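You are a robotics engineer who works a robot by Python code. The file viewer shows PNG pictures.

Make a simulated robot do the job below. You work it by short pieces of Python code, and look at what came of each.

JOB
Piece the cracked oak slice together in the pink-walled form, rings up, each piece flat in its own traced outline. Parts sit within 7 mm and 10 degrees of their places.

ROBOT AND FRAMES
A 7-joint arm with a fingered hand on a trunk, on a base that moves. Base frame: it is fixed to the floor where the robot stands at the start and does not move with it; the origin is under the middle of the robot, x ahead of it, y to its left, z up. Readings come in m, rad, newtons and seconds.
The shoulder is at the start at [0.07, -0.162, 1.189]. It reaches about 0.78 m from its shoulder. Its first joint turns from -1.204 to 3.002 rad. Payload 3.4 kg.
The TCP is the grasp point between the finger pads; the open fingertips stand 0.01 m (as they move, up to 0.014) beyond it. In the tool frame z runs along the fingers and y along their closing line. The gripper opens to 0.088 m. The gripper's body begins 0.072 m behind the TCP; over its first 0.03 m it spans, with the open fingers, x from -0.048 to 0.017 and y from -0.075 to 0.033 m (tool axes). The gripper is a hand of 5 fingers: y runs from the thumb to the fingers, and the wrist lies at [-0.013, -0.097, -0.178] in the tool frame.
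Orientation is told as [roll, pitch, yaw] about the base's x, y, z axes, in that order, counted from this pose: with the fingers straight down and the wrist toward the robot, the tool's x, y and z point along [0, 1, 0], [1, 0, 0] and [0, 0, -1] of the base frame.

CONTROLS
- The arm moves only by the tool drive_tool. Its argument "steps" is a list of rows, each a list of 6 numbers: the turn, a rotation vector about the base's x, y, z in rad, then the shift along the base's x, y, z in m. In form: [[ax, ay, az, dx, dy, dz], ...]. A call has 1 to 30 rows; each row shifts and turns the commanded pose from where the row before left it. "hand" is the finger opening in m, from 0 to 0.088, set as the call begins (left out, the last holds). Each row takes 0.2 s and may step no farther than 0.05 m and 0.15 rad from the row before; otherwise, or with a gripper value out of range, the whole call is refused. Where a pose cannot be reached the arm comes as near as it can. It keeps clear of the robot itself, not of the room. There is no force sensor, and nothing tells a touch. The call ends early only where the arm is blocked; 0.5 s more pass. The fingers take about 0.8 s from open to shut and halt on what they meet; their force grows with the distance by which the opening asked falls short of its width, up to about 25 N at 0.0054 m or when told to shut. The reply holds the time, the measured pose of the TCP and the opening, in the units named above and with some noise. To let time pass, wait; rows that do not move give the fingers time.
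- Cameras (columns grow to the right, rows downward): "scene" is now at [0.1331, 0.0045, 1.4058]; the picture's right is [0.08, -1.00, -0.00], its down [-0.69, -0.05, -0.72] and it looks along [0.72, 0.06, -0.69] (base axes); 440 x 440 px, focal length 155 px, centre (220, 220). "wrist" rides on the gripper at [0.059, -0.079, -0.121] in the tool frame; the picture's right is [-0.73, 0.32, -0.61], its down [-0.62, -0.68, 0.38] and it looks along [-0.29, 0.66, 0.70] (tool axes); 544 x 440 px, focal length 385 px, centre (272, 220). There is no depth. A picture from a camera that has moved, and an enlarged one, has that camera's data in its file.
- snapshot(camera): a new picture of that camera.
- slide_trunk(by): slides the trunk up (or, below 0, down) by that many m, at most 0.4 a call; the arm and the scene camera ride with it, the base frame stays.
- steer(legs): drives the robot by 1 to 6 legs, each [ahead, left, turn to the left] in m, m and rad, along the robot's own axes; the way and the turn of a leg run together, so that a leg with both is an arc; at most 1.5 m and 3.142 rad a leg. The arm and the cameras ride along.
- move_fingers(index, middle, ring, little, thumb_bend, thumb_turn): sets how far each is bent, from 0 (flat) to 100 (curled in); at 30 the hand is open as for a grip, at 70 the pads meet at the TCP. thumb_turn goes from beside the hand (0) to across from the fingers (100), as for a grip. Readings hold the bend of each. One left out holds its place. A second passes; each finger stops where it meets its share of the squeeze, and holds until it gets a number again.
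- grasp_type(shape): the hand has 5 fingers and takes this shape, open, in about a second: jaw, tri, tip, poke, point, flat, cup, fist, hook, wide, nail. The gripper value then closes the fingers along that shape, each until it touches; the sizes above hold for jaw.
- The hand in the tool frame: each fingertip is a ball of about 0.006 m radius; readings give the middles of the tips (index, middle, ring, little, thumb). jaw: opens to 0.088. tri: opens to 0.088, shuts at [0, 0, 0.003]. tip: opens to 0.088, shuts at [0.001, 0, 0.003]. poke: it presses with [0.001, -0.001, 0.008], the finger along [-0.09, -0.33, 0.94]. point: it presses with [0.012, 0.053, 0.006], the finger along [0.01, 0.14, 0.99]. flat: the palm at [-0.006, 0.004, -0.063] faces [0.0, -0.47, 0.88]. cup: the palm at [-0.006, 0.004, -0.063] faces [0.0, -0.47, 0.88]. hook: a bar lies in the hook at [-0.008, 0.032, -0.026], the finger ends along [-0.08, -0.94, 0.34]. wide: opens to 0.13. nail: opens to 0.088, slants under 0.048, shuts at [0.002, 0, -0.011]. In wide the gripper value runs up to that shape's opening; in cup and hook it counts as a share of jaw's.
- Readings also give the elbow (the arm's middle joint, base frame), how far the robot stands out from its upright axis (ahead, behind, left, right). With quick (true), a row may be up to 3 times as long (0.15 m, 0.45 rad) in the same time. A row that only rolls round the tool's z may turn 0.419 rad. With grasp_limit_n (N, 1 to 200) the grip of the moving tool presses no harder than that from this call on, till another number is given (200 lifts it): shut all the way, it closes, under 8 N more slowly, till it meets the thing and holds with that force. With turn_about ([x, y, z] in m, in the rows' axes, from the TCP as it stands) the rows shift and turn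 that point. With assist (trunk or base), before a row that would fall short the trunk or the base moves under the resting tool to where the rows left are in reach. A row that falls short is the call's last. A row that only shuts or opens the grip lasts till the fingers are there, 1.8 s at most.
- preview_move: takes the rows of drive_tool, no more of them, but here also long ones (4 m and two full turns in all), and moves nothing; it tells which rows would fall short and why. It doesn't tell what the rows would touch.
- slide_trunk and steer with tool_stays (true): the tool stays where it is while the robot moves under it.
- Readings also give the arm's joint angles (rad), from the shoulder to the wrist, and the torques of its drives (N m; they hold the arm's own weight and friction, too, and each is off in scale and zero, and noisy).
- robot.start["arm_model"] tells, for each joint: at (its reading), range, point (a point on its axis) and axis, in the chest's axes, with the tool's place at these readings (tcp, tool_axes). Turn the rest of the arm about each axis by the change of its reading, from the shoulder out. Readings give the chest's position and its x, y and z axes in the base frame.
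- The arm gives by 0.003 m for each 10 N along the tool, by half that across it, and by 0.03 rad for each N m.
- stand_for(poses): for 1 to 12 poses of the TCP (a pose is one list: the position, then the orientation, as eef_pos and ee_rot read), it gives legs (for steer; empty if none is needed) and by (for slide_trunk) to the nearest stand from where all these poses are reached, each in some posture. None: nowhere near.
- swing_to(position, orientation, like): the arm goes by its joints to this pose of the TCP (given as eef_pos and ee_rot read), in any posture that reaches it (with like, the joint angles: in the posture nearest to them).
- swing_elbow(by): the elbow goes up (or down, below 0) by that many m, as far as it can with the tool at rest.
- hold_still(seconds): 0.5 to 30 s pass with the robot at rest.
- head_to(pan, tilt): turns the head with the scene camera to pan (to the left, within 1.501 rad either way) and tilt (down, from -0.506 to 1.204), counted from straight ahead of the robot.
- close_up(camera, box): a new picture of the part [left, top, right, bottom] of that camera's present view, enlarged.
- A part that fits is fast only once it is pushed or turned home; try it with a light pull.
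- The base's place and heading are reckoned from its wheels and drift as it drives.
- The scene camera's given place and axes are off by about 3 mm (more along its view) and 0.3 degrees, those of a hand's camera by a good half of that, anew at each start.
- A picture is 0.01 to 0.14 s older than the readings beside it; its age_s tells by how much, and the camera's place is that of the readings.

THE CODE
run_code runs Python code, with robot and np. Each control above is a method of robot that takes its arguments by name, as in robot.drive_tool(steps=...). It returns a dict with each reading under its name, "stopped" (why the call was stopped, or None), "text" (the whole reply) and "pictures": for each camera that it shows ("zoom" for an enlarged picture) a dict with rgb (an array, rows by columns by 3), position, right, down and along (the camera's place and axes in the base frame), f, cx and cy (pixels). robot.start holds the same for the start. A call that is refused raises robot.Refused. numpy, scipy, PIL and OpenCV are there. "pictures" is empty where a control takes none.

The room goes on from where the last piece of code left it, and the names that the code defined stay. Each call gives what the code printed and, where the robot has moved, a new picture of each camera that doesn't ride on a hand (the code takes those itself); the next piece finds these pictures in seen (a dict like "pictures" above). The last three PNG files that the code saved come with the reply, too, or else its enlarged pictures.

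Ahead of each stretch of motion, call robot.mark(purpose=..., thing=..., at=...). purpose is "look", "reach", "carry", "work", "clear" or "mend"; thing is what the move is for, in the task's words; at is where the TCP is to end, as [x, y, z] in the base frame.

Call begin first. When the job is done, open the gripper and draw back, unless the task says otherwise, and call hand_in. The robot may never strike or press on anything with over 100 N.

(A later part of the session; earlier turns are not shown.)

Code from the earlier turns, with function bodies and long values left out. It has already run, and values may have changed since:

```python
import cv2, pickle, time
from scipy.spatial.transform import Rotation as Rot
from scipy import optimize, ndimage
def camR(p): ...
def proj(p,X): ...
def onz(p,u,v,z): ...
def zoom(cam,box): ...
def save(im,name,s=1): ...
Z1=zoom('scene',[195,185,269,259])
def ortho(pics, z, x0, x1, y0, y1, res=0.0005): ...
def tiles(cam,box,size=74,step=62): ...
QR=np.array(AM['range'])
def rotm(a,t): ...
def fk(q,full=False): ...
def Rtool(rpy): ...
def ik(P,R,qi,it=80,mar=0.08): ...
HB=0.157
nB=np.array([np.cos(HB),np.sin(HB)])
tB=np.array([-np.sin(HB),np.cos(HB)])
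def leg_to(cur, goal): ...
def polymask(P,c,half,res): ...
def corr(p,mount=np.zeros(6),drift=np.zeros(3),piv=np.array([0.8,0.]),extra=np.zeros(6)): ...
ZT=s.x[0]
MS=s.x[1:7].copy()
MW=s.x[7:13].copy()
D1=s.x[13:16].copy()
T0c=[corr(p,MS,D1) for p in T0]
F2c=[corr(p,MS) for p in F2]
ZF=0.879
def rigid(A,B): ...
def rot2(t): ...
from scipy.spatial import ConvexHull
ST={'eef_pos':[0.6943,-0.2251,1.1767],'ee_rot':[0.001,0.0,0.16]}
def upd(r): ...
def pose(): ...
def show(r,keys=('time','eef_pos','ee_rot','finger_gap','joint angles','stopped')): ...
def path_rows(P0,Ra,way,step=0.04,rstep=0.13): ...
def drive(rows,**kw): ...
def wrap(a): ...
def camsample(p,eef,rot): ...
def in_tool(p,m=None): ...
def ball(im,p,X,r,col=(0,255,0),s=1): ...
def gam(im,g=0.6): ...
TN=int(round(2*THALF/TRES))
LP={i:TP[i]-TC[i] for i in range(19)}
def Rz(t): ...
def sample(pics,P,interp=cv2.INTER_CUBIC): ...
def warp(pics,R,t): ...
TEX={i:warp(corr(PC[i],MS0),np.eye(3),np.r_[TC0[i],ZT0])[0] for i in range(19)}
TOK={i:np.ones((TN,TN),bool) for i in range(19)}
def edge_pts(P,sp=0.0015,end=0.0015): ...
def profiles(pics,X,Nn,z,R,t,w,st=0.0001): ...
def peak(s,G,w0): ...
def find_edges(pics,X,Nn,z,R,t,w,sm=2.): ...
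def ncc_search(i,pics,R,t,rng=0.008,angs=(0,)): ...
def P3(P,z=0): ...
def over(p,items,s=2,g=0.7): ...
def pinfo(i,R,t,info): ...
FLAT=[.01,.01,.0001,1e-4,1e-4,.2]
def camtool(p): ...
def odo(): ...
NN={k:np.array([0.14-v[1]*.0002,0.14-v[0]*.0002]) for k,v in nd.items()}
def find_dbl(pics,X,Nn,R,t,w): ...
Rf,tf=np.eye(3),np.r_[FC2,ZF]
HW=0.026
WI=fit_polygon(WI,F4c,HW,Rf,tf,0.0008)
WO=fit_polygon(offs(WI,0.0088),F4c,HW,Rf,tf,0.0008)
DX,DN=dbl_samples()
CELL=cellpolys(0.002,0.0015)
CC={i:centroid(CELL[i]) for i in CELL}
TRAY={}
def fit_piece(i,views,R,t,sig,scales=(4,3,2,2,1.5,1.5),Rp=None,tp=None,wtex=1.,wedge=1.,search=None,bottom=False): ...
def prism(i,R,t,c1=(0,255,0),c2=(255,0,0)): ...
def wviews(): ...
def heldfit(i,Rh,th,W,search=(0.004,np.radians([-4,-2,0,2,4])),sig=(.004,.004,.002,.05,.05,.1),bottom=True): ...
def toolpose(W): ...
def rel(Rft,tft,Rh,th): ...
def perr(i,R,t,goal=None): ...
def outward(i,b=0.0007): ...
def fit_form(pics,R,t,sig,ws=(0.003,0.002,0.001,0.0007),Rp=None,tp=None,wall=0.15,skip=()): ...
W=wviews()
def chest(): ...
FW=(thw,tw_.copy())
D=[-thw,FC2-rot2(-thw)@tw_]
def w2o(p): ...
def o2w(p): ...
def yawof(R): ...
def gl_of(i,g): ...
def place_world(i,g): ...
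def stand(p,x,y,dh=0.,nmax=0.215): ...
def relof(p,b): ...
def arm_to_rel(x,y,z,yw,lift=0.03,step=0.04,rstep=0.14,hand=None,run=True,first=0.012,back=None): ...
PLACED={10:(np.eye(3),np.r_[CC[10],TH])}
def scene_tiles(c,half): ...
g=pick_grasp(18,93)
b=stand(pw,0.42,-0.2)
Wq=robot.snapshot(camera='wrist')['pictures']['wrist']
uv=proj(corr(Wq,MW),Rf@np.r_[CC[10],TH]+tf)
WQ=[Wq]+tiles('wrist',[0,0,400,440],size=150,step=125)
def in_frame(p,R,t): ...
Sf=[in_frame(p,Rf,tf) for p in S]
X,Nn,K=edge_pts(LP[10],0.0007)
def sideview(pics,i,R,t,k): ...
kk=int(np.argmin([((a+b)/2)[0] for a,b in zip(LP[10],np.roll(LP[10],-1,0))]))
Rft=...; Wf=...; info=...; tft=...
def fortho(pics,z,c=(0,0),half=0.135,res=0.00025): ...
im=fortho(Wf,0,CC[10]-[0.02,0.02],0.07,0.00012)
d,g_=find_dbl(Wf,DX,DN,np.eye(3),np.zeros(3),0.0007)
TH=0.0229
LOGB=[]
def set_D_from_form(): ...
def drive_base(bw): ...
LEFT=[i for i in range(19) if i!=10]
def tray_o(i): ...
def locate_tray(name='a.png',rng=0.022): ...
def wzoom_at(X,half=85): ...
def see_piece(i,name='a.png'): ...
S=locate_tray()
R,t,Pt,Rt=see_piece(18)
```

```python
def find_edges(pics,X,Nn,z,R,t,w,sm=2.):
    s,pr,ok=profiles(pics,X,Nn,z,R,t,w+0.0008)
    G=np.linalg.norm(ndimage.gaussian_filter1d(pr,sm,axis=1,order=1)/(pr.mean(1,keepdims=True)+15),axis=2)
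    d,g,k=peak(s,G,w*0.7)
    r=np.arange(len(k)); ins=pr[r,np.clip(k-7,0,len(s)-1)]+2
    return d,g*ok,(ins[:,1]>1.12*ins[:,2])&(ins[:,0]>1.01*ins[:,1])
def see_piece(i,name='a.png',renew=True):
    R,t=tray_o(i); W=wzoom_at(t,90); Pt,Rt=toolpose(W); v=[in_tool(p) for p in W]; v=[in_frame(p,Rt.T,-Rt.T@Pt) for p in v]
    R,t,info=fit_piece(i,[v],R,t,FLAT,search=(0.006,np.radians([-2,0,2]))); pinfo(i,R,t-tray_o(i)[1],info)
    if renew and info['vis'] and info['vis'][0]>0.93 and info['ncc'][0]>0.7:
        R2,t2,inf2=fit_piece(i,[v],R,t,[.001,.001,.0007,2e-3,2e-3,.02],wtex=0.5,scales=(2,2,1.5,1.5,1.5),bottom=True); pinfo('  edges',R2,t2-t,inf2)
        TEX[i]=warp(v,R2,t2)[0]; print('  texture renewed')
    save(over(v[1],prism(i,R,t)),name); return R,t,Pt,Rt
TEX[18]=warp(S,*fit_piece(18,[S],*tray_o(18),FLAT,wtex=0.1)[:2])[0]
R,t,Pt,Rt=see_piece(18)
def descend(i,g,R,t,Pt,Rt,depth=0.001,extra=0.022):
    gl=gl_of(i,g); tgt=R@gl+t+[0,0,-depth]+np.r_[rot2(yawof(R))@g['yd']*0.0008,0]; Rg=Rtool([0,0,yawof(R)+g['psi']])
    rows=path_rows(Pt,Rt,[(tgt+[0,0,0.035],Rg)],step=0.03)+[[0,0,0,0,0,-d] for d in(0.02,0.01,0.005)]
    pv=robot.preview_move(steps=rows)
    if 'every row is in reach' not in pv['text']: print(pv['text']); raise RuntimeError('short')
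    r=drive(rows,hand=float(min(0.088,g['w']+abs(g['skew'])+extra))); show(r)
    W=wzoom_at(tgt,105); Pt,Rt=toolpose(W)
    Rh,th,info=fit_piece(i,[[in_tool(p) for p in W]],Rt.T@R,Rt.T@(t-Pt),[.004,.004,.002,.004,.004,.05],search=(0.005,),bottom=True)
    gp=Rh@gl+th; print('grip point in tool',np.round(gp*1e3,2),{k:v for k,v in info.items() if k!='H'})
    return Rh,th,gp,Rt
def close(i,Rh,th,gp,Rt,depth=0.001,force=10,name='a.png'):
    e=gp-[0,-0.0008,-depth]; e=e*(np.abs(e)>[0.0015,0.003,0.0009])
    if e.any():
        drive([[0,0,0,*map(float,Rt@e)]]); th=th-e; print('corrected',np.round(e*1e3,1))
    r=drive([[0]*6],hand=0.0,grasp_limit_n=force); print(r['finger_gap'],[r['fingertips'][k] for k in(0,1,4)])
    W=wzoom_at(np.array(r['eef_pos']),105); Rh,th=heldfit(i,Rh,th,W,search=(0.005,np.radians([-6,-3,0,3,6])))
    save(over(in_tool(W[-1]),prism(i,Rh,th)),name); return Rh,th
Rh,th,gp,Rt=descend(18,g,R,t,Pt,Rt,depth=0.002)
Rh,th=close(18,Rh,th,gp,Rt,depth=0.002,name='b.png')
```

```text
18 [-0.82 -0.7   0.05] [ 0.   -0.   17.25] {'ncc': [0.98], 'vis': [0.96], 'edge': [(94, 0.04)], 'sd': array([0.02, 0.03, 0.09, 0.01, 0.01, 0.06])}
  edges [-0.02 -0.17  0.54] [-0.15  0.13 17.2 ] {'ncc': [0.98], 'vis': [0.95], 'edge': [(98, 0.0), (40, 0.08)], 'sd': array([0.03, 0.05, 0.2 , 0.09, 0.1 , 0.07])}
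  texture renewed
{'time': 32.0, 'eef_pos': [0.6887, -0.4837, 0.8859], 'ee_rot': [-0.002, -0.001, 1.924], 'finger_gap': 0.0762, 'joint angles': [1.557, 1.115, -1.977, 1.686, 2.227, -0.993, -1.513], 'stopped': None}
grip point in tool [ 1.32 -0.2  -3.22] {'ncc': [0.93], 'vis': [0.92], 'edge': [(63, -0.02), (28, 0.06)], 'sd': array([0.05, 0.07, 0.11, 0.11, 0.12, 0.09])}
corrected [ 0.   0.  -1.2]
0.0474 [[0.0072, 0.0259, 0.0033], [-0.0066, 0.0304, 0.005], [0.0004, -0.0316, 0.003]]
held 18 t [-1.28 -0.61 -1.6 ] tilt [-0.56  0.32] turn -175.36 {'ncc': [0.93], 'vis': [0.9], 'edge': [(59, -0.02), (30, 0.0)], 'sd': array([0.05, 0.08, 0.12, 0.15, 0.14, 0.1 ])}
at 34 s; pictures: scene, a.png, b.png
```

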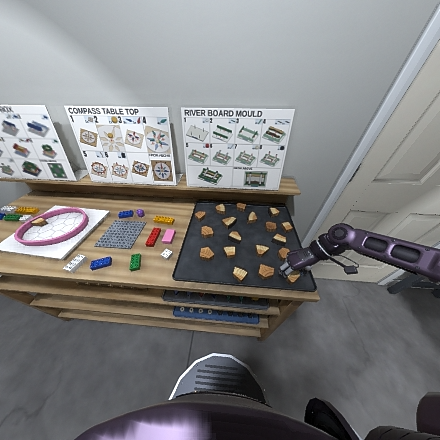

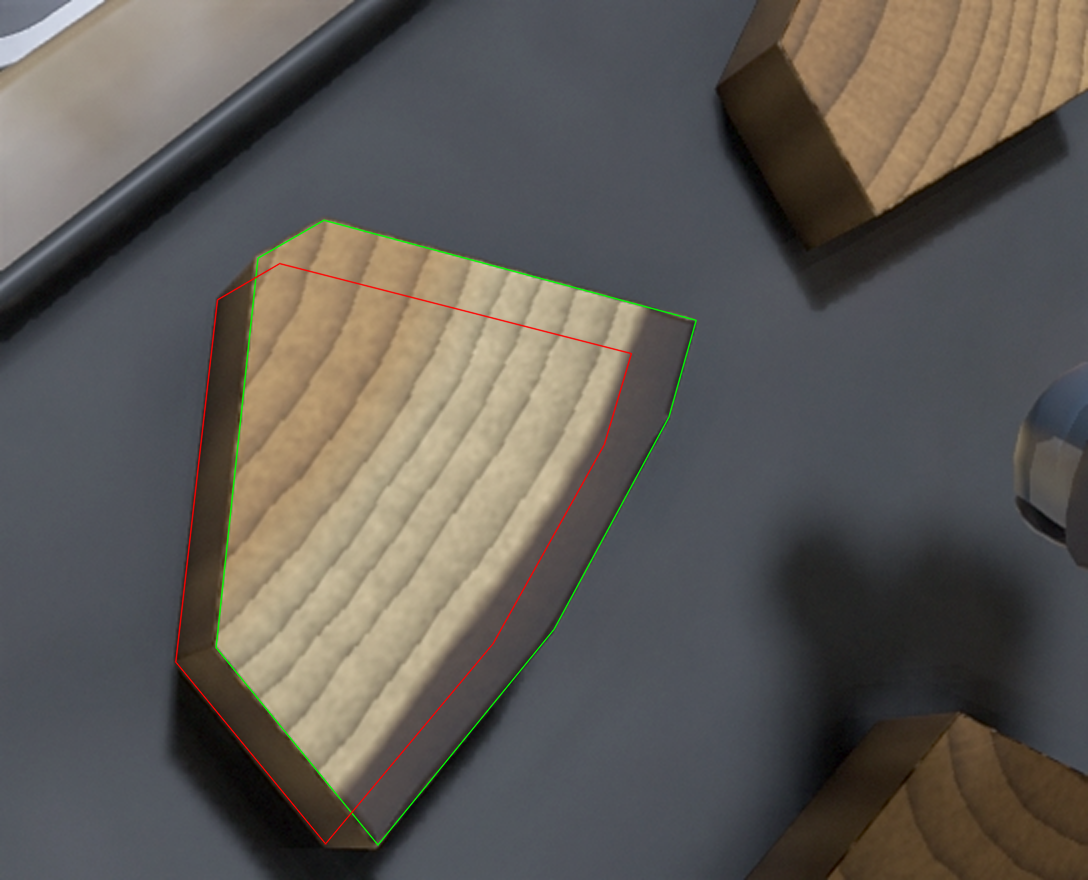

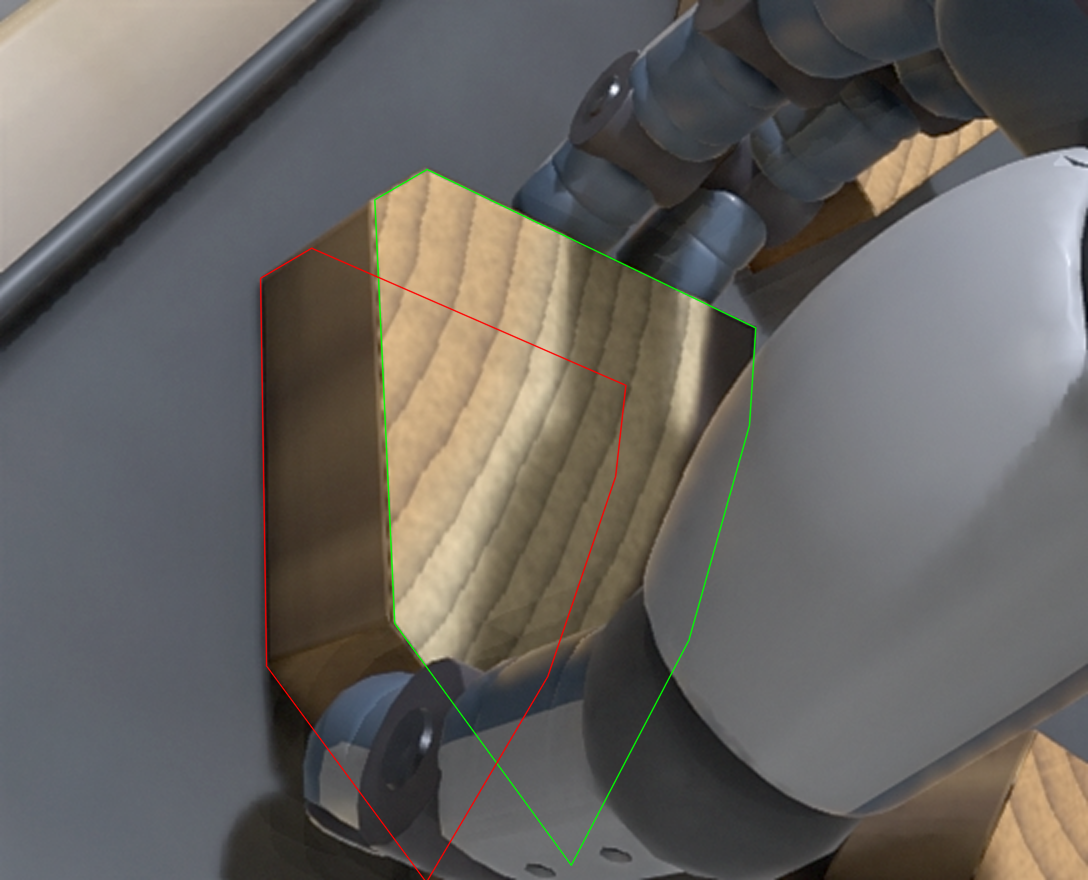

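```python
def form_o(): return Rz(FW[0]+D[0]),np.r_[w2o(FW[1]),ZF]
def pinkmask(im): 
    b=cv2.GaussianBlur(im,(0,0),1)+3; return ((b[...,0]>1.25*b[...,1])&(b[...,2]>1.1*b[...,1])&(b[...,0]>1.08*b[...,2])).astype(np.float32)
def locate_form():
    global Rf,tf
    R,t=form_o(); S=scene_tiles(t[:2],0.165); res=0.0005; half=0.17; n=int(2*half/res)
    P=np.stack(np.meshgrid(half-np.arange(n)*res,half-np.arange(n)*res,indexing='ij')+(np.full((n,n),HW),),-1)
    im=sample(S,P@R.T+t)[0]; pk=pinkmask(im); C=R.T@(S[0]['position']-t)
    lo=lambda Q:C[:2]+(Q-C[:2])*(C[2]-HW)/C[2]
    best=None
    for a in np.radians([-1.5,-0.75,0,0.75,1.5]):
        wo,wi=WO@rot2(a).T,WI@rot2(a).T; A=np.vstack([wo,lo(wo)]); m=polymask(A[ConvexHull(A).vertices],[0,0],half,res).astype(np.float32)-(polymask(wi,[0,0],half,res)&polymask(lo(wi),[0,0],half,res))
        k=50; tm=m[k:-k,k:-k]; sc=cv2.matchTemplate(pk,tm-0.5*(tm==0),cv2.TM_CCORR); j,l=np.unravel_index(sc.argmax(),sc.shape)
        if best is None or sc.max()>best[0]: best=(sc.max(),a,-(j-k)*res,-(l-k)*res)
    t1=t+R@np.r_[best[2:],0]; R1=R@Rz(best[1])
    Rf,tf,info=fit_form(S,R1,t1,[.005,.005,1e-4,1e-4,1e-4,.02],wall=0.3); print('form: shift',np.round((tf-t)*1e3,1),round(np.degrees(yawof(R.T@Rf)),2),{k:v for k,v in info.items() if k in('lines','wall','bad')})
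    set_D_from_form(); print('base n,v',np.round([o2w(odo())@nB,o2w(odo())@tB],3),'heading',round(np.degrees(odo()[2]-D[0]-HB),1))
    return S
def carry(i,g,x,y,dh=0.,z=0.975,xmax=0.57,nmax=0.215,back=None):
    pw,yw=place_world(i,g); b=stand(pw,x,y,dh,nmax); rx,ry=relof(pw,b); ry_=wrap(yw-b[2]); ry_+=2*np.pi*(ry_<np.radians(-140)); print('place rel',np.round([rx,ry],3),round(np.degrees(ry_)))
    robot.mark(purpose='carry',thing='oak piece %d'%i,at=[*map(float,w2o(pw)),float(ZF+TH)])
    ex=max(0,pw@nB-0.785); rx,ry=relof(pw-ex*nB,b)
    r=arm_to_rel(rx,ry,z,ry_,lift=0.04,back=back); show(r)
    if i in LEFT: LEFT.remove(i)
    return b
def look_form(i,goal,Rh,th,name='a.png'):
    W=wviews(); Rh,th=heldfit(i,Rh,th,W); Pt,Rt=toolpose(W); v=[in_tool(p) for p in W]
    Rft,tft,info=fit_form(v,Rt.T@Rf,Rt.T@(tf-Pt),[.005,.005,.0015,.003,.003,.01]); pinfo('form',Rf.T@Rt@Rft,Rt@tft+Pt-tf,info)
    perr(i,*rel(Rft,tft,Rh,th),goal)
    it=prism(i,Rh,th)+[(P3(CELL[i])@Rft.T+tft,(0,200,255))]+[(P3(WI,HW)@Rft.T+tft,(255,255,0))]+[((P3(LP[j])@PLACED[j][0].T+PLACED[j][1])@Rft.T+tft,(0,200,255)) for j in PLACED]
    save(over(v[0],it),name); return W,Rh,th,Rft,tft,Pt,Rt
b=carry(18,g,0.6,-0.1)
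W=wzoom_at(np.array(ST['eef_pos']),105); Rh,th=heldfit(18,Rh,th,W)
drive_base(b); S=locate_form(); goal=outward(18)
W,Rh,th,Rft,tft,Pt,Rt=look_form(18,goal,Rh,th); print([ST['fingertips'][k] for k in(0,1,4)])
```

```text
place rel [ 0.615 -0.1  ] 84
{'time': 36.8, 'eef_pos': [0.8233, -0.3268, 0.9732], 'ee_rot': [0.003, -0.001, 1.639], 'finger_gap': 0.0441, 'joint angles': [1.653, 0.576, -1.861, 1.159, 2.321, -1.025, -1.122], 'stopped': None}
held 18 t [-2.13 -0.15 -1.54] tilt [-0.79  0.43] turn -175.57 {'ncc': [0.95], 'vis': [0.88], 'edge': [(58, -0.01), (22, -0.02)], 'sd': array([0.05, 0.09, 0.13, 0.15, 0.15, 0.1 ])}
leg [ 0.043  0.88  -0.013] landed off [ 0.022 -0.029 -0.004] None t 42.0
Traceback (most recent call last):
  File "code47", line 35, in <module>
    drive_base(b); S=locate_form(); goal=outward(18)
                     ~~~~~~~~~~~^^
  File "code47", line 14, in locate_form
    k=50; tm=m[k:-k,k:-k]; sc=cv2.matchTemplate(pk,tm-0.5*(tm==0),cv2.TM_CCORR); j,l=np.unravel_index(sc.argmax(),sc.shape)
                              ~~~~~~~~~~~~~~~~~^^^^^^^^^^^^^^^^^^^^^^^^^^^^^^^^
cv2.error: OpenCV(4.12.0) /io/opencv/modules/imgproc/src/templmatch.cpp:1168: error: (-215:Assertion failed) (depth == CV_8U || depth == CV_32F) && type == _templ.type() && _img.dims() <= 2 in function 'matchTemplate'
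at 42 s; pictures: scene, 314_zoom.png, 315_zoom.png, 316_zoom.png
```

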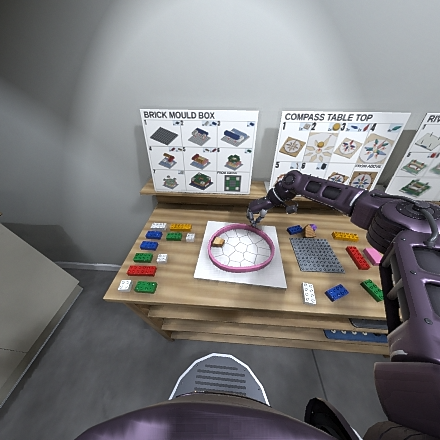

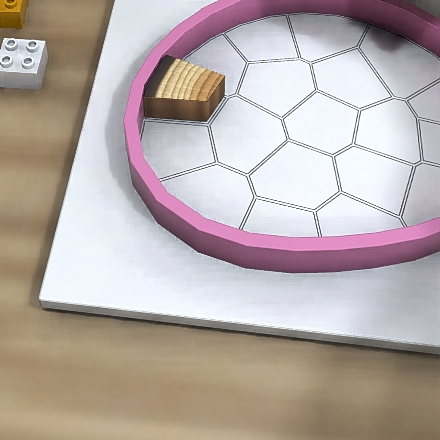

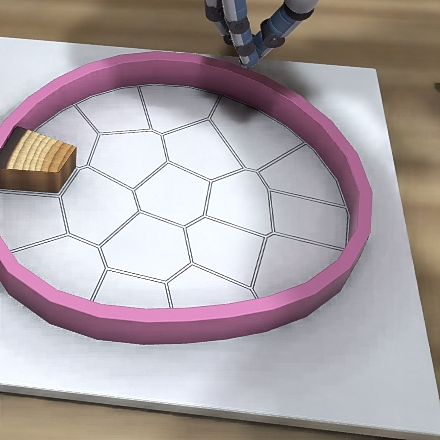

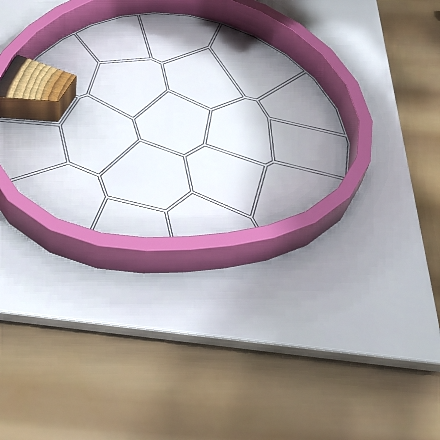

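```python
print(ST['finger_gap'],ST['fingertips'],ST['bend'])
def locate_form():
    global Rf,tf
    R,t=form_o(); S=scene_tiles(t[:2],0.165); res=0.0005; half=0.17; n=int(round(2*half/res))
    P=np.stack(np.meshgrid(half-np.arange(n)*res,half-np.arange(n)*res,indexing='ij')+(np.full((n,n),HW),),-1)
    im=sample(S,P@R.T+t)[0]; pk=pinkmask(im); C=R.T@(S[0]['position']-t)
    lo=lambda Q:C[:2]+(Q-C[:2])*(C[2]-HW)/C[2]
    best=None
    for a in np.radians([-1.5,-0.75,0,0.75,1.5]):
        wo,wi=WO@rot2(a).T,WI@rot2(a).T; A=np.vstack([wo,lo(wo)]); m=polymask(A[ConvexHull(A).vertices],[0,0],half,res).astype(np.float32)-(polymask(wi,[0,0],half,res)&polymask(lo(wi),[0,0],half,res))
        k=50; tm=m[k:-k,k:-k]; sc=cv2.matchTemplate(pk,(tm-0.5*(tm==0)).astype(np.float32),cv2.TM_CCORR); j,l=np.unravel_index(sc.argmax(),sc.shape)
        if best is None or sc.max()>best[0]: best=(sc.max(),a,-(j-k)*res,-(l-k)*res)
    t1=t+R@np.r_[best[2:],0]; R1=R@Rz(best[1])
    Rf,tf,info=fit_form(S,R1,t1,[.005,.005,1e-4,1e-4,1e-4,.02],wall=0.3); print('form: shift',np.round((tf-t)*1e3,1),round(np.degrees(yawof(R.T@Rf)),2),{k:v for k,v in info.items() if k in('lines','wall','bad')})
    set_D_from_form(); print('base n,v',np.round([o2w(odo())@nB,o2w(odo())@tB],3),'heading',round(np.degrees(odo()[2]-D[0]-HB),1))
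    return S
S=locate_form()
Zs=zoom('scene',[272,195,346,269]); save(gam(Zs['rgb'],0.8),'a.png',2.5)
M=[corr(p,MS) for p in tiles('scene',[275,205,400,315])]
def toworld(p): return in_frame(p,Rz(D[0]),np.r_[D[1],0])
A=ortho(T0c,0.885,0.52,0.96,-0.05,0.42,0.0007); B=ortho([toworld(p) for p in M],0.885,0.52,0.96,-0.05,0.42,0.0007); save(np.hstack([A,B]),'b.png')
```

```text
0.0001 [[0.0079, 0.0014, 0.0033], [-0.0068, 0.0022, 0.0025], [-0.021, -0.0049, -0.0539], [-0.0294, -0.0059, -0.0577], [-0.0006, -0.0022, 0.0015]] [71.0, 71.0, 100.0, 100.0, 71.0, 100.0]
form: shift [ 3.4  4.2 -0. ] 0.51 {'lines': (1059, 0.03), 'wall': (582, 0.09), 'bad': 211}
base n,v [0.228 0.483] heading -0.7
at 42 s; pictures: a.png, b.png
```

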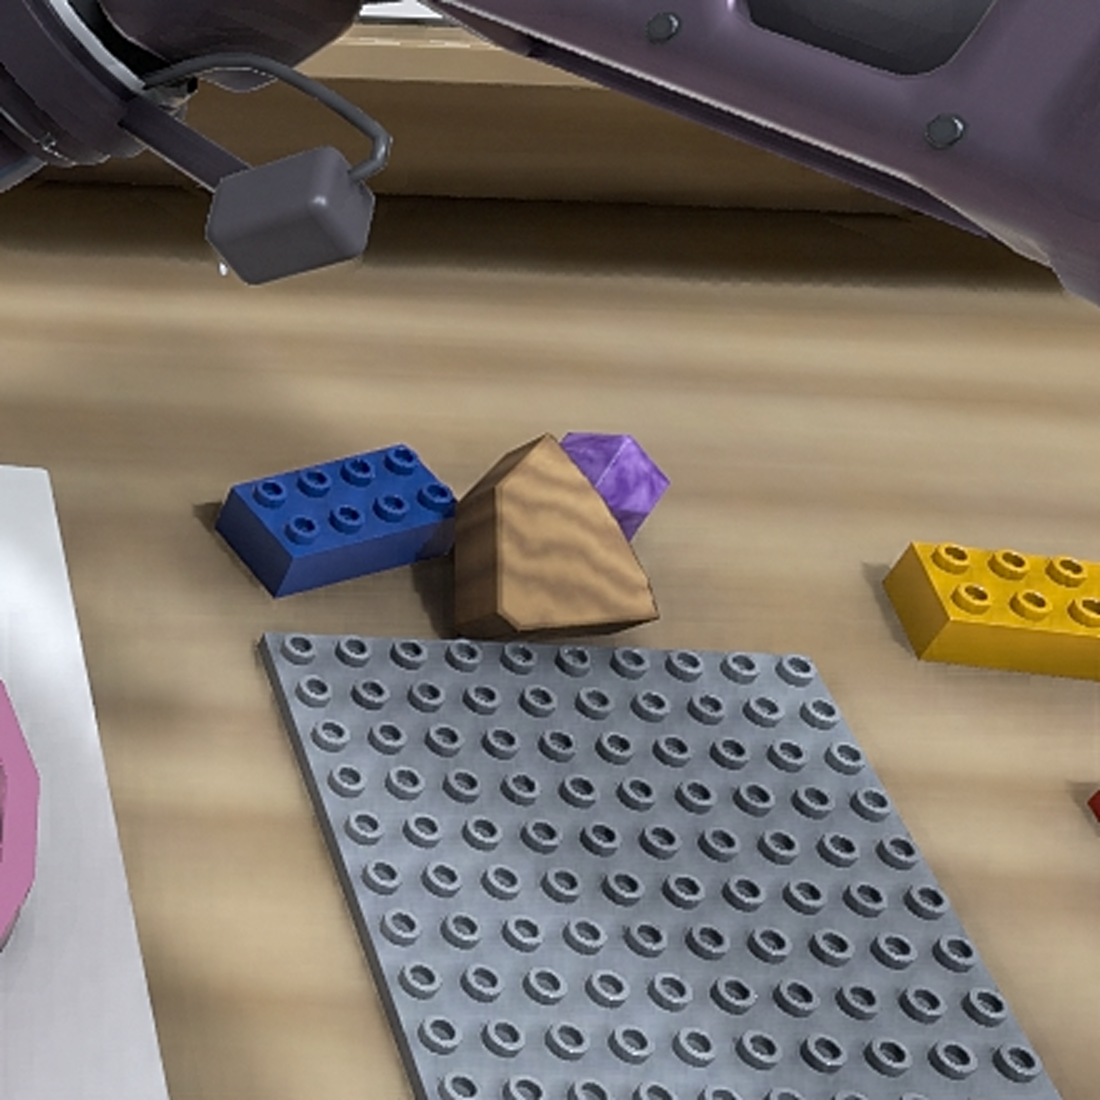

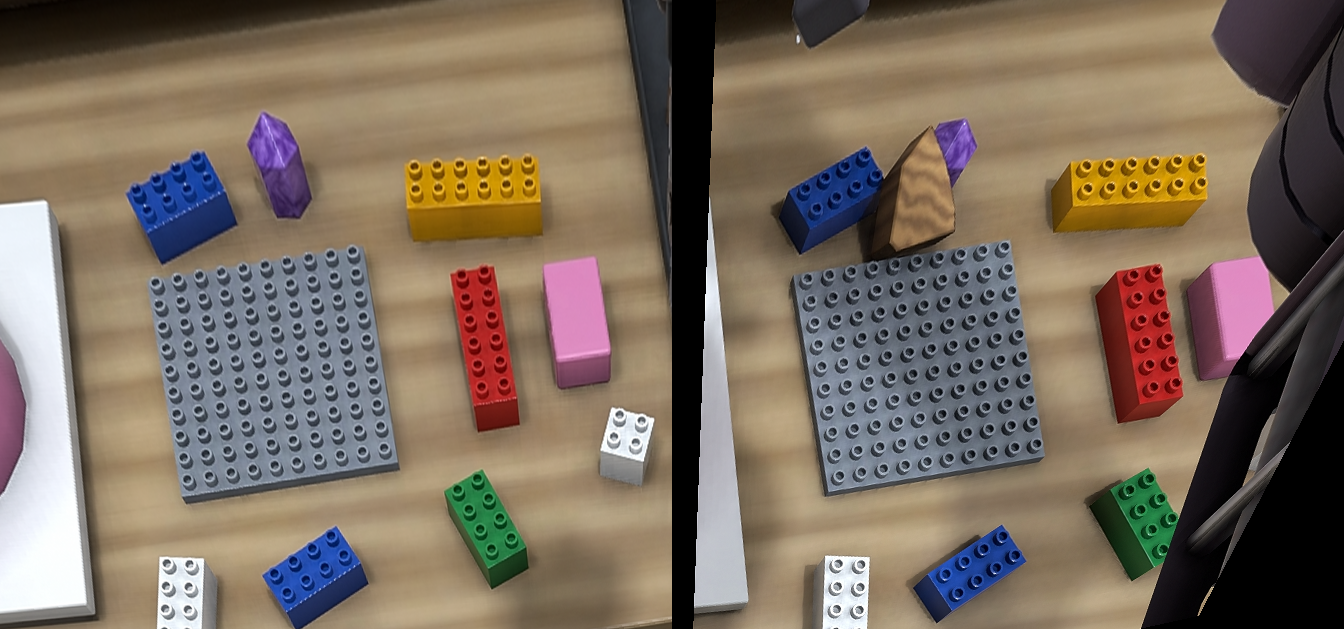

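```python
print(np.round(LP[18]*1e3,1))
Zw_=toworld(corr(Zs,MS))
def nearv(i,k): return LP[i][np.argmin(np.linalg.norm(CELL[i]-NN[k],axis=1))]
pts=[('b',-TH,(548,433)),('n3',-TH,(497,487)),('n2',-TH,(497,612)),('n1',-TH,(517,633)),('a',-TH,(660,619)),('n3',0,(455,513)),('n2',0,(455,628))]
X=np.array([np.r_[nearv(18,k),z] for k,z,_ in pts]); uv=np.array([p[2] for p in pts])/2.5
best=None
for a in range(0,360,45):
    x0=np.r_[(Rot.from_euler('z',a,degrees=True)*Rot.from_euler('x',170,degrees=True)).as_rotvec(),0.8,0.25,0.88]
    s=optimize.least_squares(lambda x:(proj(Zw_,X@Rot.from_rotvec(x[:3]).as_matrix().T+x[3:])-uv).ravel(),x0,x_scale=[1,1,1,.01,.01,.01])
    if best is None or s.cost<best.cost: best=s
R18=Rot.from_rotvec(best.x[:3]).as_matrix(); t18=best.x[3:]; print(best.cost,best.fun,t18,R18[:,2])
print(P3(LP[18])@R18.T+t18,P3(LP[18],-TH)@R18.T+t18)
save(over(Zw_,prism(18,R18,t18),s=2),'a.png')
# earlier views of the crystal
def cutw(pics,X,half=0.06):
    p=max(pics,key=lambda p:-np.abs(proj(p,X)-220).max()); return p
pa=cutw(T0c,np.array([0.83,0.24,0.88])); save(pa['rgb'],'b.png',2)
pb=cutw(F2c+[corr(Z1,MS,D1)],np.array([0.83,0.24,0.88])); save(pb['rgb'],'c.png',2)
```

```text
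[[ 17.5  19. ]
 [ 13.4  29.9]
 [-27.2  14.1]
 [-29.7   7.1]
 [ -6.8 -24.3]
 [ 18.2 -30.8]
 [ 20.6  -6.1]]
2.9758411356080483 [ 0.3966  0.8258 -0.6466  0.4197 -0.0585  0.2712  0.3353 -1.0436  0.094   0.0285 -0.1985 -1.4913  0.0684  0.9808] [0.8267 0.2498 0.8686] [ 0.4385  0.1288 -0.8894]
[[0.8241 0.2246 0.8637]
 [0.8143 0.2213 0.8584]
 [0.8011 0.2628 0.8579]
 [0.8045 0.2689 0.8604]
 [0.8392 0.2697 0.8777]
 [0.8584 0.2538 0.8848]
 [0.843  0.2372 0.8748]] [[0.8141 0.2216 0.884 ]
 [0.8042 0.2183 0.8787]
 [0.7911 0.2598 0.8782]
 [0.7944 0.266  0.8808]
 [0.8292 0.2668 0.898 ]
 [0.8483 0.2509 0.9052]
 [0.8329 0.2342 0.8952]]
at 42 s; pictures: a.png, b.png, c.png
```

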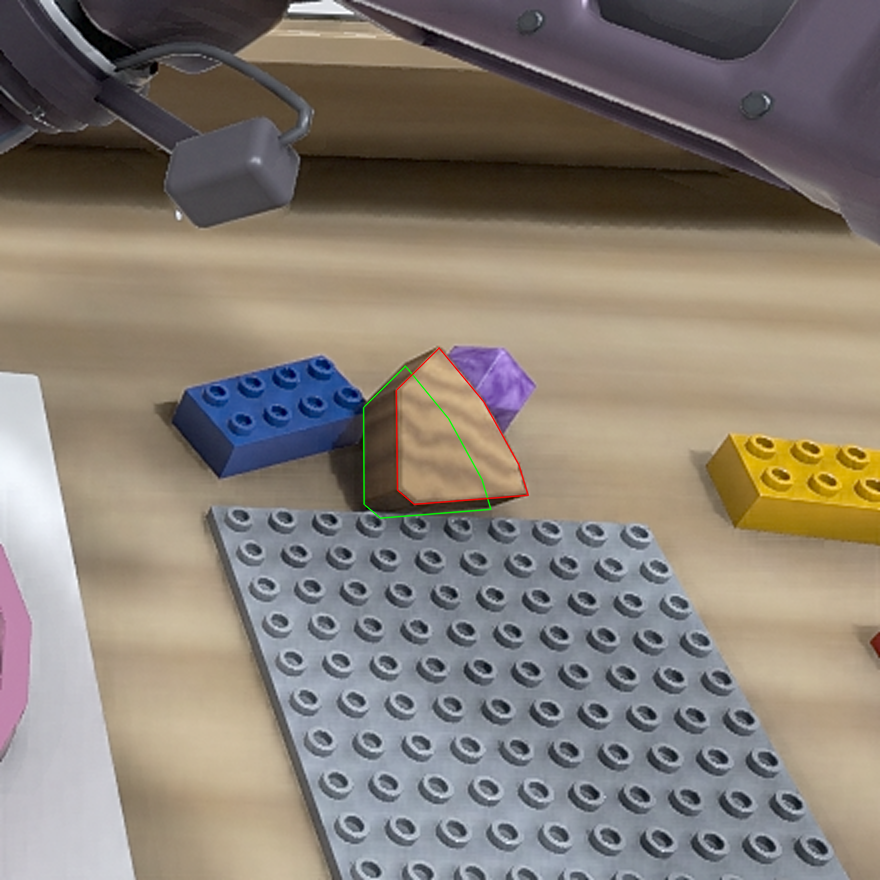

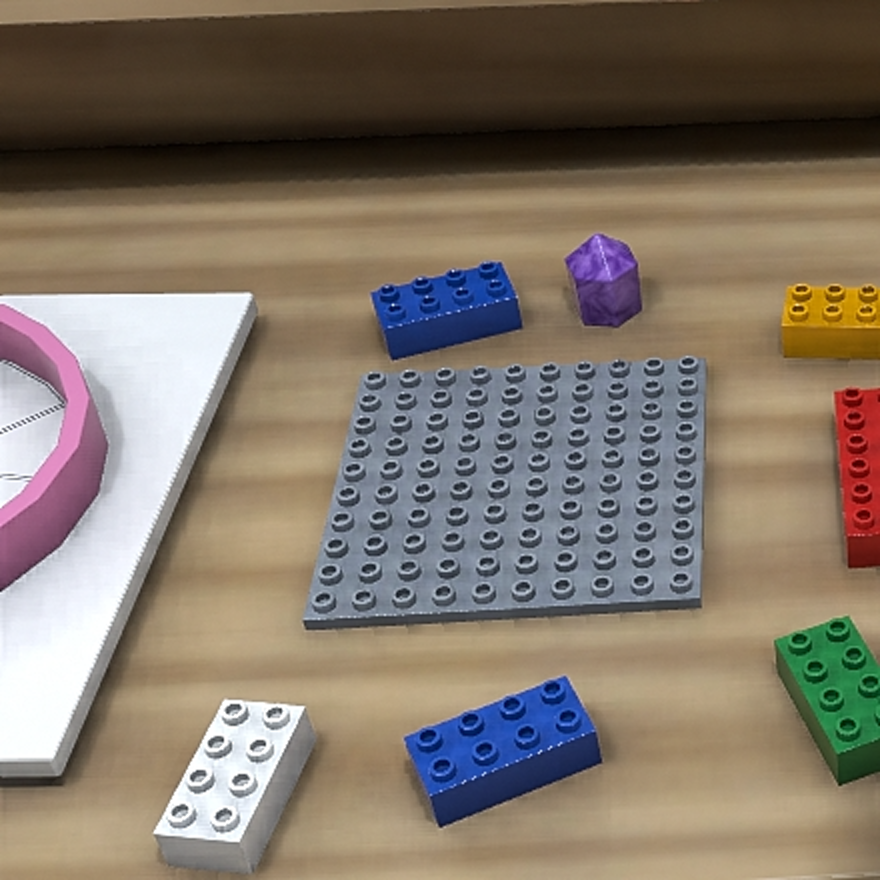

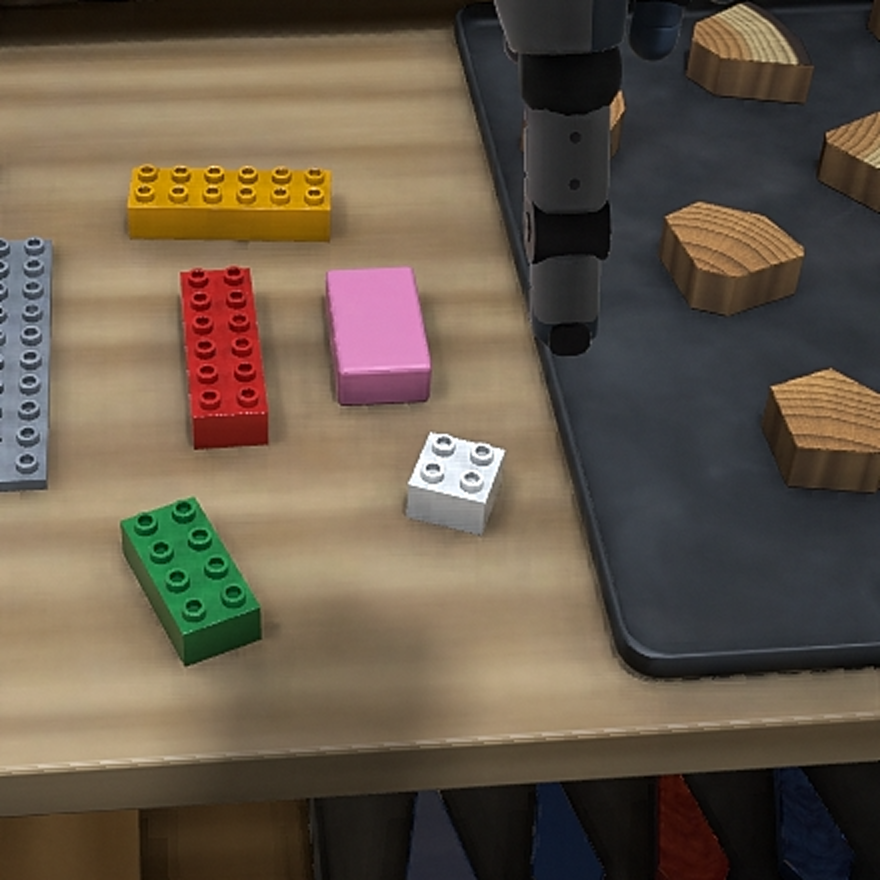

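```python
# table height from the plate's near left bottom corner and the white brick, seen from two stands
Mw=[toworld(p) for p in M]
def best_pic(pics,X): return max(pics,key=lambda p:-np.abs(proj(p,X)-220).max())
ims=[]
for z in(0.860,0.863,0.866):
    A=ortho(T0c,z,0.60,0.88,0.14,0.36,0.0005); B=ortho(Mw,z,0.60,0.88,0.14,0.36,0.0005)
    ims.append(np.dstack([A.mean(2),B.mean(2),B.mean(2)]).astype(np.uint8))
save(np.hstack(ims),'a.png')
Xc=onz(pa,618/2,327/2,0.863); print('crystal front base',Xc)
for z in(0.90,0.905,0.91): print(z,onz(pa,600/2,235/2,z),onz(Zw_,499/2,348/2,z))
print('brick then',[onz(pa,u/2,v/2,0.863)[:2] for u,v in((391,359),(522,328))],'now',[onz(Zw_,u/2,v/2,0.863)[:2] for u,v in((220,477),(174,421))])
print('brick top then',[onz(pa,u/2,v/2,0.882)[:2] for u,v in((371,293),(384,324),(515,294),(500,262))],'now',[onz(Zw_,u/2,v/2,0.882)[:2] for u,v in((187,387),(235,446),(325,355))])
```

```text
crystal front base [0.8363 0.2193 0.863 ]
0.9 [0.859  0.2282 0.9   ] [0.8593 0.2256 0.9   ]
0.905 [0.8517 0.2259 0.905 ] [0.8535 0.2287 0.905 ]
0.91 [0.8445 0.2237 0.91  ] [0.8476 0.2318 0.91  ]
brick then [array([0.8032, 0.3207]), array([0.8319, 0.2651])] now [array([0.8045, 0.3219]), array([0.8311, 0.3364])]
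brick top then [array([0.8286, 0.334 ]), array([0.8052, 0.3206]), array([0.8332, 0.2658]), array([0.8584, 0.2795])] now [array([0.8313, 0.337 ]), array([0.8032, 0.3223]), array([0.8613, 0.2822])]
at 42 s; pictures: a.png
```

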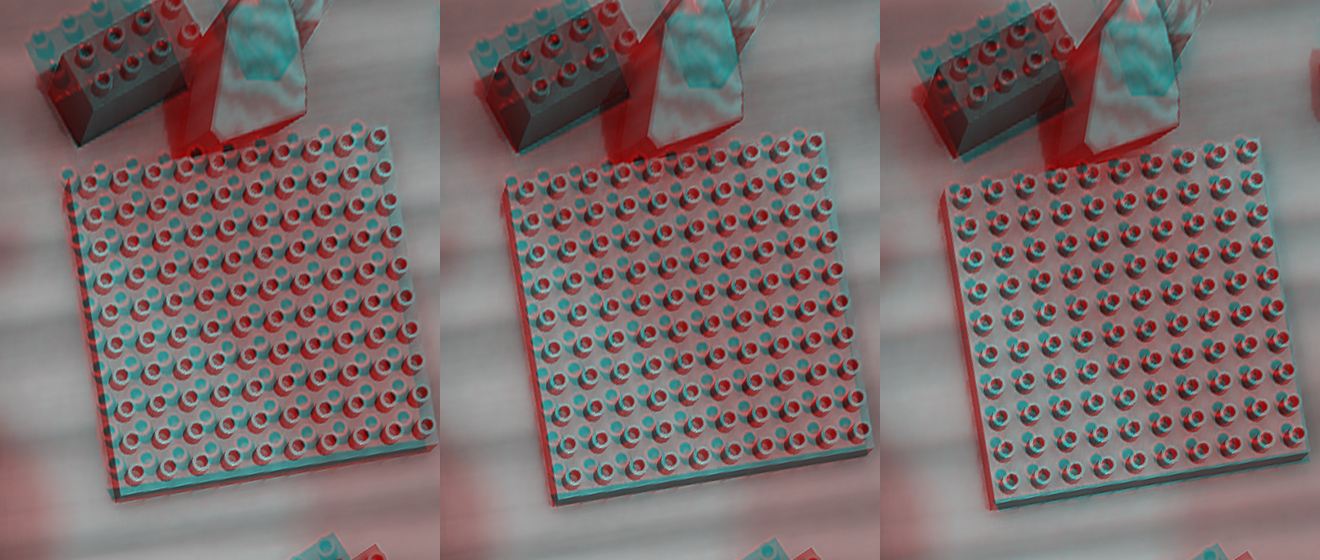

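```python
im=over(in_tool(W[-1]),prism(18,Rh,th)); pt=in_tool(W[-1])
for X in [[0.0072,0.0259,0.0033],[-0.0066,0.0304,0.005],[0.0004,-0.0316,0.003]]: ball(im,pt,np.array(X),0.006,(255,255,0),2)
save(im,'a.png'); print((P3(LP[18])@Rh.T+th)*1e3)
```

```text
[[-21.0041  17.4106  -1.149 ]
 [-17.7462  28.6015  -1.1096]
 [ 23.9421  16.0562  -1.7766]
 [ 26.9004   9.2125  -1.8687]
 [  6.5628 -23.8329  -1.8377]
 [-17.9197 -32.2646  -1.5648]
 [-22.1807  -7.8259  -1.3226]]
at 42 s; pictures: a.png
```

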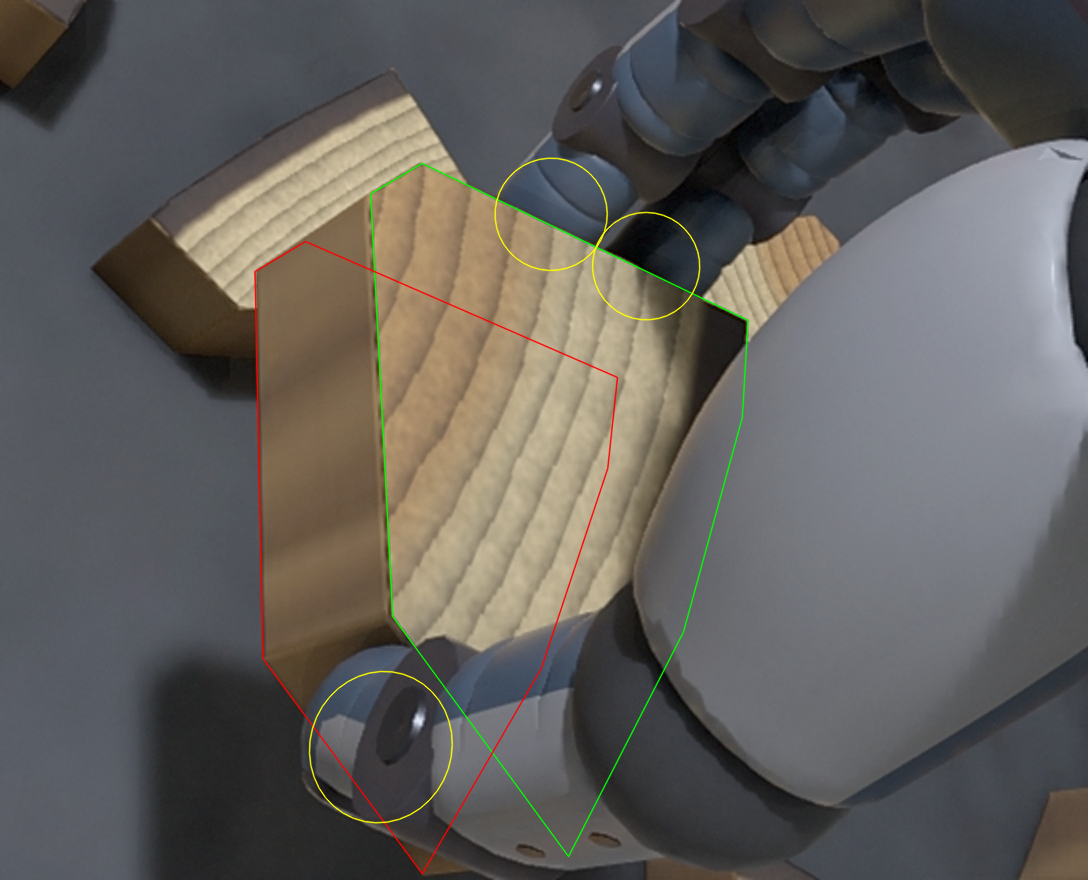

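```python
ZTAB=0.8615
X=np.array([np.r_[nearv(18,k),z] for k,z,_ in pts]); uv=np.array([p[2] for p in pts])/2.5
def f18(x):
    R=Rot.from_rotvec(x[:3]).as_matrix(); lo=np.array([np.r_[nearv(18,k),0] for k in('a','n1')])@R.T+x[3:]
    return np.r_[(proj(Zw_,X@R.T+x[3:])-uv).ravel(),(lo[:,2]-ZTAB)/0.0005]
s=optimize.least_squares(f18,np.r_[Rot.from_matrix(R18).as_rotvec(),t18],x_scale=[1,1,1,.01,.01,.01]); R18=Rot.from_rotvec(s.x[:3]).as_matrix(); t18=s.x[3:]; print(s.fun,t18,R18[:,2])
a_,n1_=nearv(18,'a'),nearv(18,'n1'); e_=(a_-n1_)/np.linalg.norm(a_-n1_); up_=np.array([e_[1],-e_[0]]); print('edge',e_,'up',up_)
print(np.round(np.c_[(LP[18]-a_)@e_,(LP[18]-a_)@up_]*1e3,1),'com',(-a_@e_,-a_@up_))
ydir=R18@np.r_[-e_,0]; print('closing dir',ydir,np.degrees(np.arctan2(ydir[1],ydir[0])))
YAW18=np.arctan2(ydir[1],ydir[0])
# kinematic search
def to_chest(P,R,b,zc=1.188):
    Rb=Rz(b[2]); return Rb.T@(P-np.r_[b[:2],zc]),Rb.T@R
def follow(poses,q,b):
    m=9
    for P,R in poses:
        q,ok=ik(*to_chest(P,R,b),q,mar=0.02)
        if not ok: return None,q
    return float(np.min(np.minimum(q-QR[:,0],QR[:,1]-q))),q
def Ry(t): return rotm([0,1,0],t)
Pp=R18@np.r_[0,0,-TH/2]+t18; Rp=Rtool([0,0,YAW18]); print(Pp,Pp[:2]@nB,Pp[:2]@tB)
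for sg in(1,-1): print(sg,(Rp@Ry(sg*np.radians(60))@Rp.T@R18)[:,2])
```

```text
[ 0.4417  0.6302 -0.6343  0.1592  0.0059  0.1978  0.4361 -1.0412  0.3598  0.3188 -0.4702 -1.4964 -0.1672  1.1602  0.0775 -0.1322] [0.8231 0.2517 0.8719] [ 0.4309  0.1348 -0.8923]
edge [0.9325 0.3612] up [ 0.3612 -0.9325]
[[ -0.1  11.7]
 [  0.    0. ]
 [-43.5  -0. ]
 [-48.3   5.7]
 [-38.4  43.2]
 [-17.4  58.3]
 [ -6.3  36.2]] com (np.float64(-0.023243167691615132), np.float64(0.02303552645823304))
closing dir [-0.303   0.953  -0.0024] 107.64092166722185
[0.8182 0.2502 0.8821] 0.8472156369572194 0.11914929739333066
1 [-0.5207 -0.1678 -0.8371]
-1 [ 0.9522  0.3005 -0.0552]
at 42 s; pictures: none, as the robot has not moved
```

```python
gl18=np.r_[a_+e_*(-0.02335)+up_*0.0235,-TH/2-0.003]
Ptip=R18@gl18+t18; Pp=Ptip+[0,0,0.0035]; print(Pp)
Rrel0=Rp@Ry(-np.radians(60))
qn=np.array(ST['joint angles']); res=[]
Fc=FW[1]
for dh in np.radians([0,20,40,60]):
  for v in(0.2,0.3,0.4,0.5):
    b=np.r_[0.215*nB+v*tB,HB+dh]
    m1,q1=follow([(Pp+[0,0,0.1],Rp),(Pp,Rp)],qn,b)
    if m1 is None: continue
    m1b,q1b=follow([(Pp+[0,0,0.07],Rp)],q1,b)
    for dy in np.radians([-90,-60,-30,0,30,60,90]):
        Pr=np.r_[Fc-0.02*tB,ZF+0.027]
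        poses=[(Pp+[0,0,0.07]+(Pr-Pp-[0,0,0.02])*s,Rz(dy*s)@Rp@Ry(-np.radians(60)*s)) for s in np.linspace(0.15,1,6)]+[(Pr,Rz(dy)@Rrel0)]
        m2,q2=follow(poses,q1b,b)
        if m2 is not None:
            pts_=fk(q2,True)[2]; res.append((round(min(m1,m2),2),round(np.degrees(dh)),v,round(np.degrees(dy)),np.round(q1,1),np.round(q2,1),round(pts_[3][2]+1.188,2)))
for x in sorted(res,key=lambda r:-r[0])[:25]: print(x)
```

```text
[0.8172 0.25   0.8885]
(0.3, 40, 0.2, 0, array([ 1.5,  1.3, -2. ,  1. ,  2.6, -1.1, -1.7]), array([ 1.3,  1. , -1.9,  2.1, -0.2, -0.9,  0.6]), np.float64(1.12))
(0.3, 40, 0.2, 30, array([ 1.5,  1.3, -2. ,  1. ,  2.6, -1.1, -1.7]), array([ 0.9,  1.1, -1.4,  1.9,  0.4, -0.1, -0.5]), np.float64(1.1))
(0.18, 20, 0.2, 0, array([ 1.4,  0.7, -1.8,  0.7,  2.4, -1.2, -1.6]), array([ 1.2,  0.5, -1.7,  1.8, -0.1, -0.8,  0.3]), np.float64(1.08))
(0.18, 20, 0.2, 30, array([ 1.4,  0.7, -1.8,  0.7,  2.4, -1.2, -1.6]), array([ 1.5,  0.6, -2.1,  1.6,  1.8,  0.2, -1.5]), np.float64(1.16))
(0.18, 20, 0.2, 60, array([ 1.4,  0.7, -1.8,  0.7,  2.4, -1.2, -1.6]), array([ 1.1,  0.5, -1.4,  1.2,  2.4, -0.9, -2.8]), np.float64(1.07))
(0.06, 60, 0.2, 0, array([ 1.6,  1.8, -2.1,  1. ,  2.6, -1.2, -1.8]), array([ 1.7,  1.4, -2.5,  2.2, -0.4, -1. ,  0.9]), np.float64(1.18))
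(0.05, 20, 0.2, -30, array([ 1.4,  0.7, -1.8,  0.7,  2.4, -1.2, -1.6]), array([ 1.6,  0.1, -2.3,  1.7,  0.3, -1.4,  1. ]), np.float64(1.17))
(0.02, 20, 0.2, -60, array([ 1.4,  0.7, -1.8,  0.7,  2.4, -1.2, -1.6]), array([ 1.7, -0.3, -2.5,  1.3,  1. , -1.4,  1.2]), np.float64(1.2))
(0.02, 60, 0.2, 30, array([ 1.6,  1.8, -2.1,  1. ,  2.6, -1.2, -1.8]), array([ 1.8,  1.6, -2.5,  2. ,  1.8,  0.3, -1.8]), np.float64(1.17))
at 42 s; pictures: none, as the robot has not moved
```

```python
BETA=np.radians(57)
def flip_path(Pp,Rp,Pr,dy,n=9):
    P1=Pp+[0,0,0.045]; out=[(P1,Rp)]
    for s in np.linspace(0,1,n+1)[1:]:
        out.append((P1+(Pr+[0,0,0.045]-P1)*s+[0,0,0.015*np.sin(np.pi*s)],Rz(dy*s)@Rp@Ry(-BETA*s)))
    return out
def prev_world(poses,b):
    c,h=chest(); Rb=Rz(h-b[2]); P,R=pose(); rows=[]
    for Q,Rq in poses:
        Q=Rb@(Q-np.r_[b[:2],0])+np.r_[c[:2],0]; Rq=Rb@Rq
        rows.append([float(v) for v in np.r_[Rot.from_matrix(Rq@R.T).as_rotvec(),Q-P]]); P,R=Q,Rq
    return robot.preview_move(steps=rows)['text'].split('\n')[0][:150]
for dh in(20,30,40):
  for v in(0.15,0.2,0.25):
    b=np.r_[0.215*nB+v*tB,HB+np.radians(dh)]
    m1,q1=follow([(Pp+[0,0,0.1],Rp),(Pp,Rp)],qn,b)
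    if m1 is None: continue
    for dy in(40,55):
        a=YAW18+np.radians(dy)+np.pi/2; Pr=np.r_[Fc+0.01*np.array([np.cos(a),np.sin(a)]),ZF+0.027]
        ps=flip_path(Pp,Rp,Pr,np.radians(dy)); ps.append((Pr,ps[-1][1])); m2,q2=follow(ps,q1,b)
        print(dh,v,dy,round(m1,2),m2 and round(m2,2),np.round(q1,1),np.round(q2,1),prev_world([(Pp+[0,0,0.1],Rp),(Pp,Rp)]+ps,b))
save(np.zeros((8,8,3),np.uint8),'a.png')
```

```text
20 0.15 40 0.25 0.82 [ 1.4  0.7 -1.8  0.7  2.4 -1.2 -1.6] [ 1.2  0.5 -1.5  1.4  2.  -0.4 -2.1] every row is in reach
20 0.15 55 0.25 0.45 [ 1.4  0.7 -1.8  0.7  2.4 -1.2 -1.6] [ 1.1  0.4 -1.4  1.1  2.3 -0.8 -2.6] every row is in reach
20 0.2 40 0.18 0.76 [ 1.4  0.7 -1.8  0.7  2.4 -1.2 -1.6] [ 1.2  0.6 -1.5  1.5  2.1 -0.4 -2.2] every row is in reach
20 0.2 55 0.18 0.42 [ 1.4  0.7 -1.8  0.7  2.4 -1.2 -1.6] [ 1.1  0.5 -1.4  1.3  2.4 -0.8 -2.6] every row is in reach
20 0.25 40 0.1 0.61 [ 1.4  0.8 -1.9  0.6  2.5 -1.3 -1.8] [ 1.2  0.8 -1.6  1.6  2.3 -0.4 -2.3] every row is in reach
20 0.25 55 0.1 0.32 [ 1.4  0.8 -1.9  0.6  2.5 -1.3 -1.8] [ 1.2  0.7 -1.5  1.4  2.5 -0.8 -2.7] every row is in reach
30 0.15 40 0.33 0.85 [ 1.4  1.  -1.9  1.   2.4 -1.1 -1.5] [ 1.2  0.7 -1.6  1.5  2.  -0.3 -2. ] every row is in reach
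30 0.15 55 0.33 0.46 [ 1.4  1.  -1.9  1.   2.4 -1.1 -1.5] [ 1.1  0.7 -1.4  1.3  2.4 -0.7 -2.5] every row is in reach
30 0.2 40 0.26 0.73 [ 1.4  1.  -1.9  0.9  2.5 -1.1 -1.6] [ 1.1  0.9 -1.6  1.6  2.1 -0.3 -2.2] every row is in reach
30 0.2 55 0.26 0.38 [ 1.4  1.  -1.9  0.9  2.5 -1.1 -1.6] [ 1.1  0.8 -1.5  1.4  2.5 -0.7 -2.6] every row is in reach
30 0.25 40 0.17 0.54 [ 1.4  1.1 -1.9  0.8  2.5 -1.2 -1.8] [ 1.1  1.  -1.5  1.7  2.3 -0.3 -2.4] every row is in reach
30 0.25 55 0.17 0.26 [ 1.4  1.1 -1.9  0.8  2.5 -1.2 -1.8] [ 1.1  0.9 -1.5  1.5  2.6 -0.7 -2.7] every row is in reach
40 0.15 40 0.35 0.83 [ 1.5  1.2 -2.   1.1  2.5 -1.  -1.6] [ 1.1  1.  -1.6  1.7  2.  -0.2 -2. ] every row is in reach
40 0.15 55 0.35 0.31 [ 1.5  1.2 -2.   1.1  2.5 -1.  -1.6] [ 1.1  0.9 -1.5  1.4  2.5 -0.6 -2.6] every row is in reach
40 0.2 40 0.3 0.57 [ 1.5  1.3 -2.   1.   2.6 -1.1 -1.7] [ 1.1  1.1 -1.6  1.8  2.3 -0.2 -2.3] every row is in reach
40 0.2 55 0.3 0.14 [ 1.5  1.3 -2.   1.   2.6 -1.1 -1.7] [ 1.2  1.1 -1.6  1.5  2.7 -0.6 -2.8] every row is in reach
40 0.25 40 0.2 0.11 [ 1.6  1.3 -2.2  0.9  2.7 -1.2 -1.8] [ 1.1  1.2 -1.6  1.8  2.8 -0.2 -2.8] every row is in reach
40 0.25 55 0.2 0.02 [ 1.6  1.3 -2.2  0.9  2.7 -1.2 -1.8] [ 1.2  1.2 -1.7  1.6  2.8 -0.6 -2.9] every row is in reach
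at 42 s; pictures: scene, a.png
```

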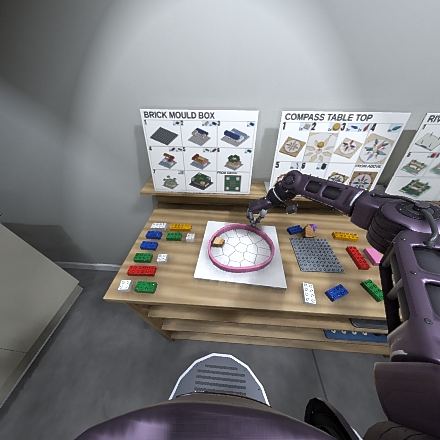

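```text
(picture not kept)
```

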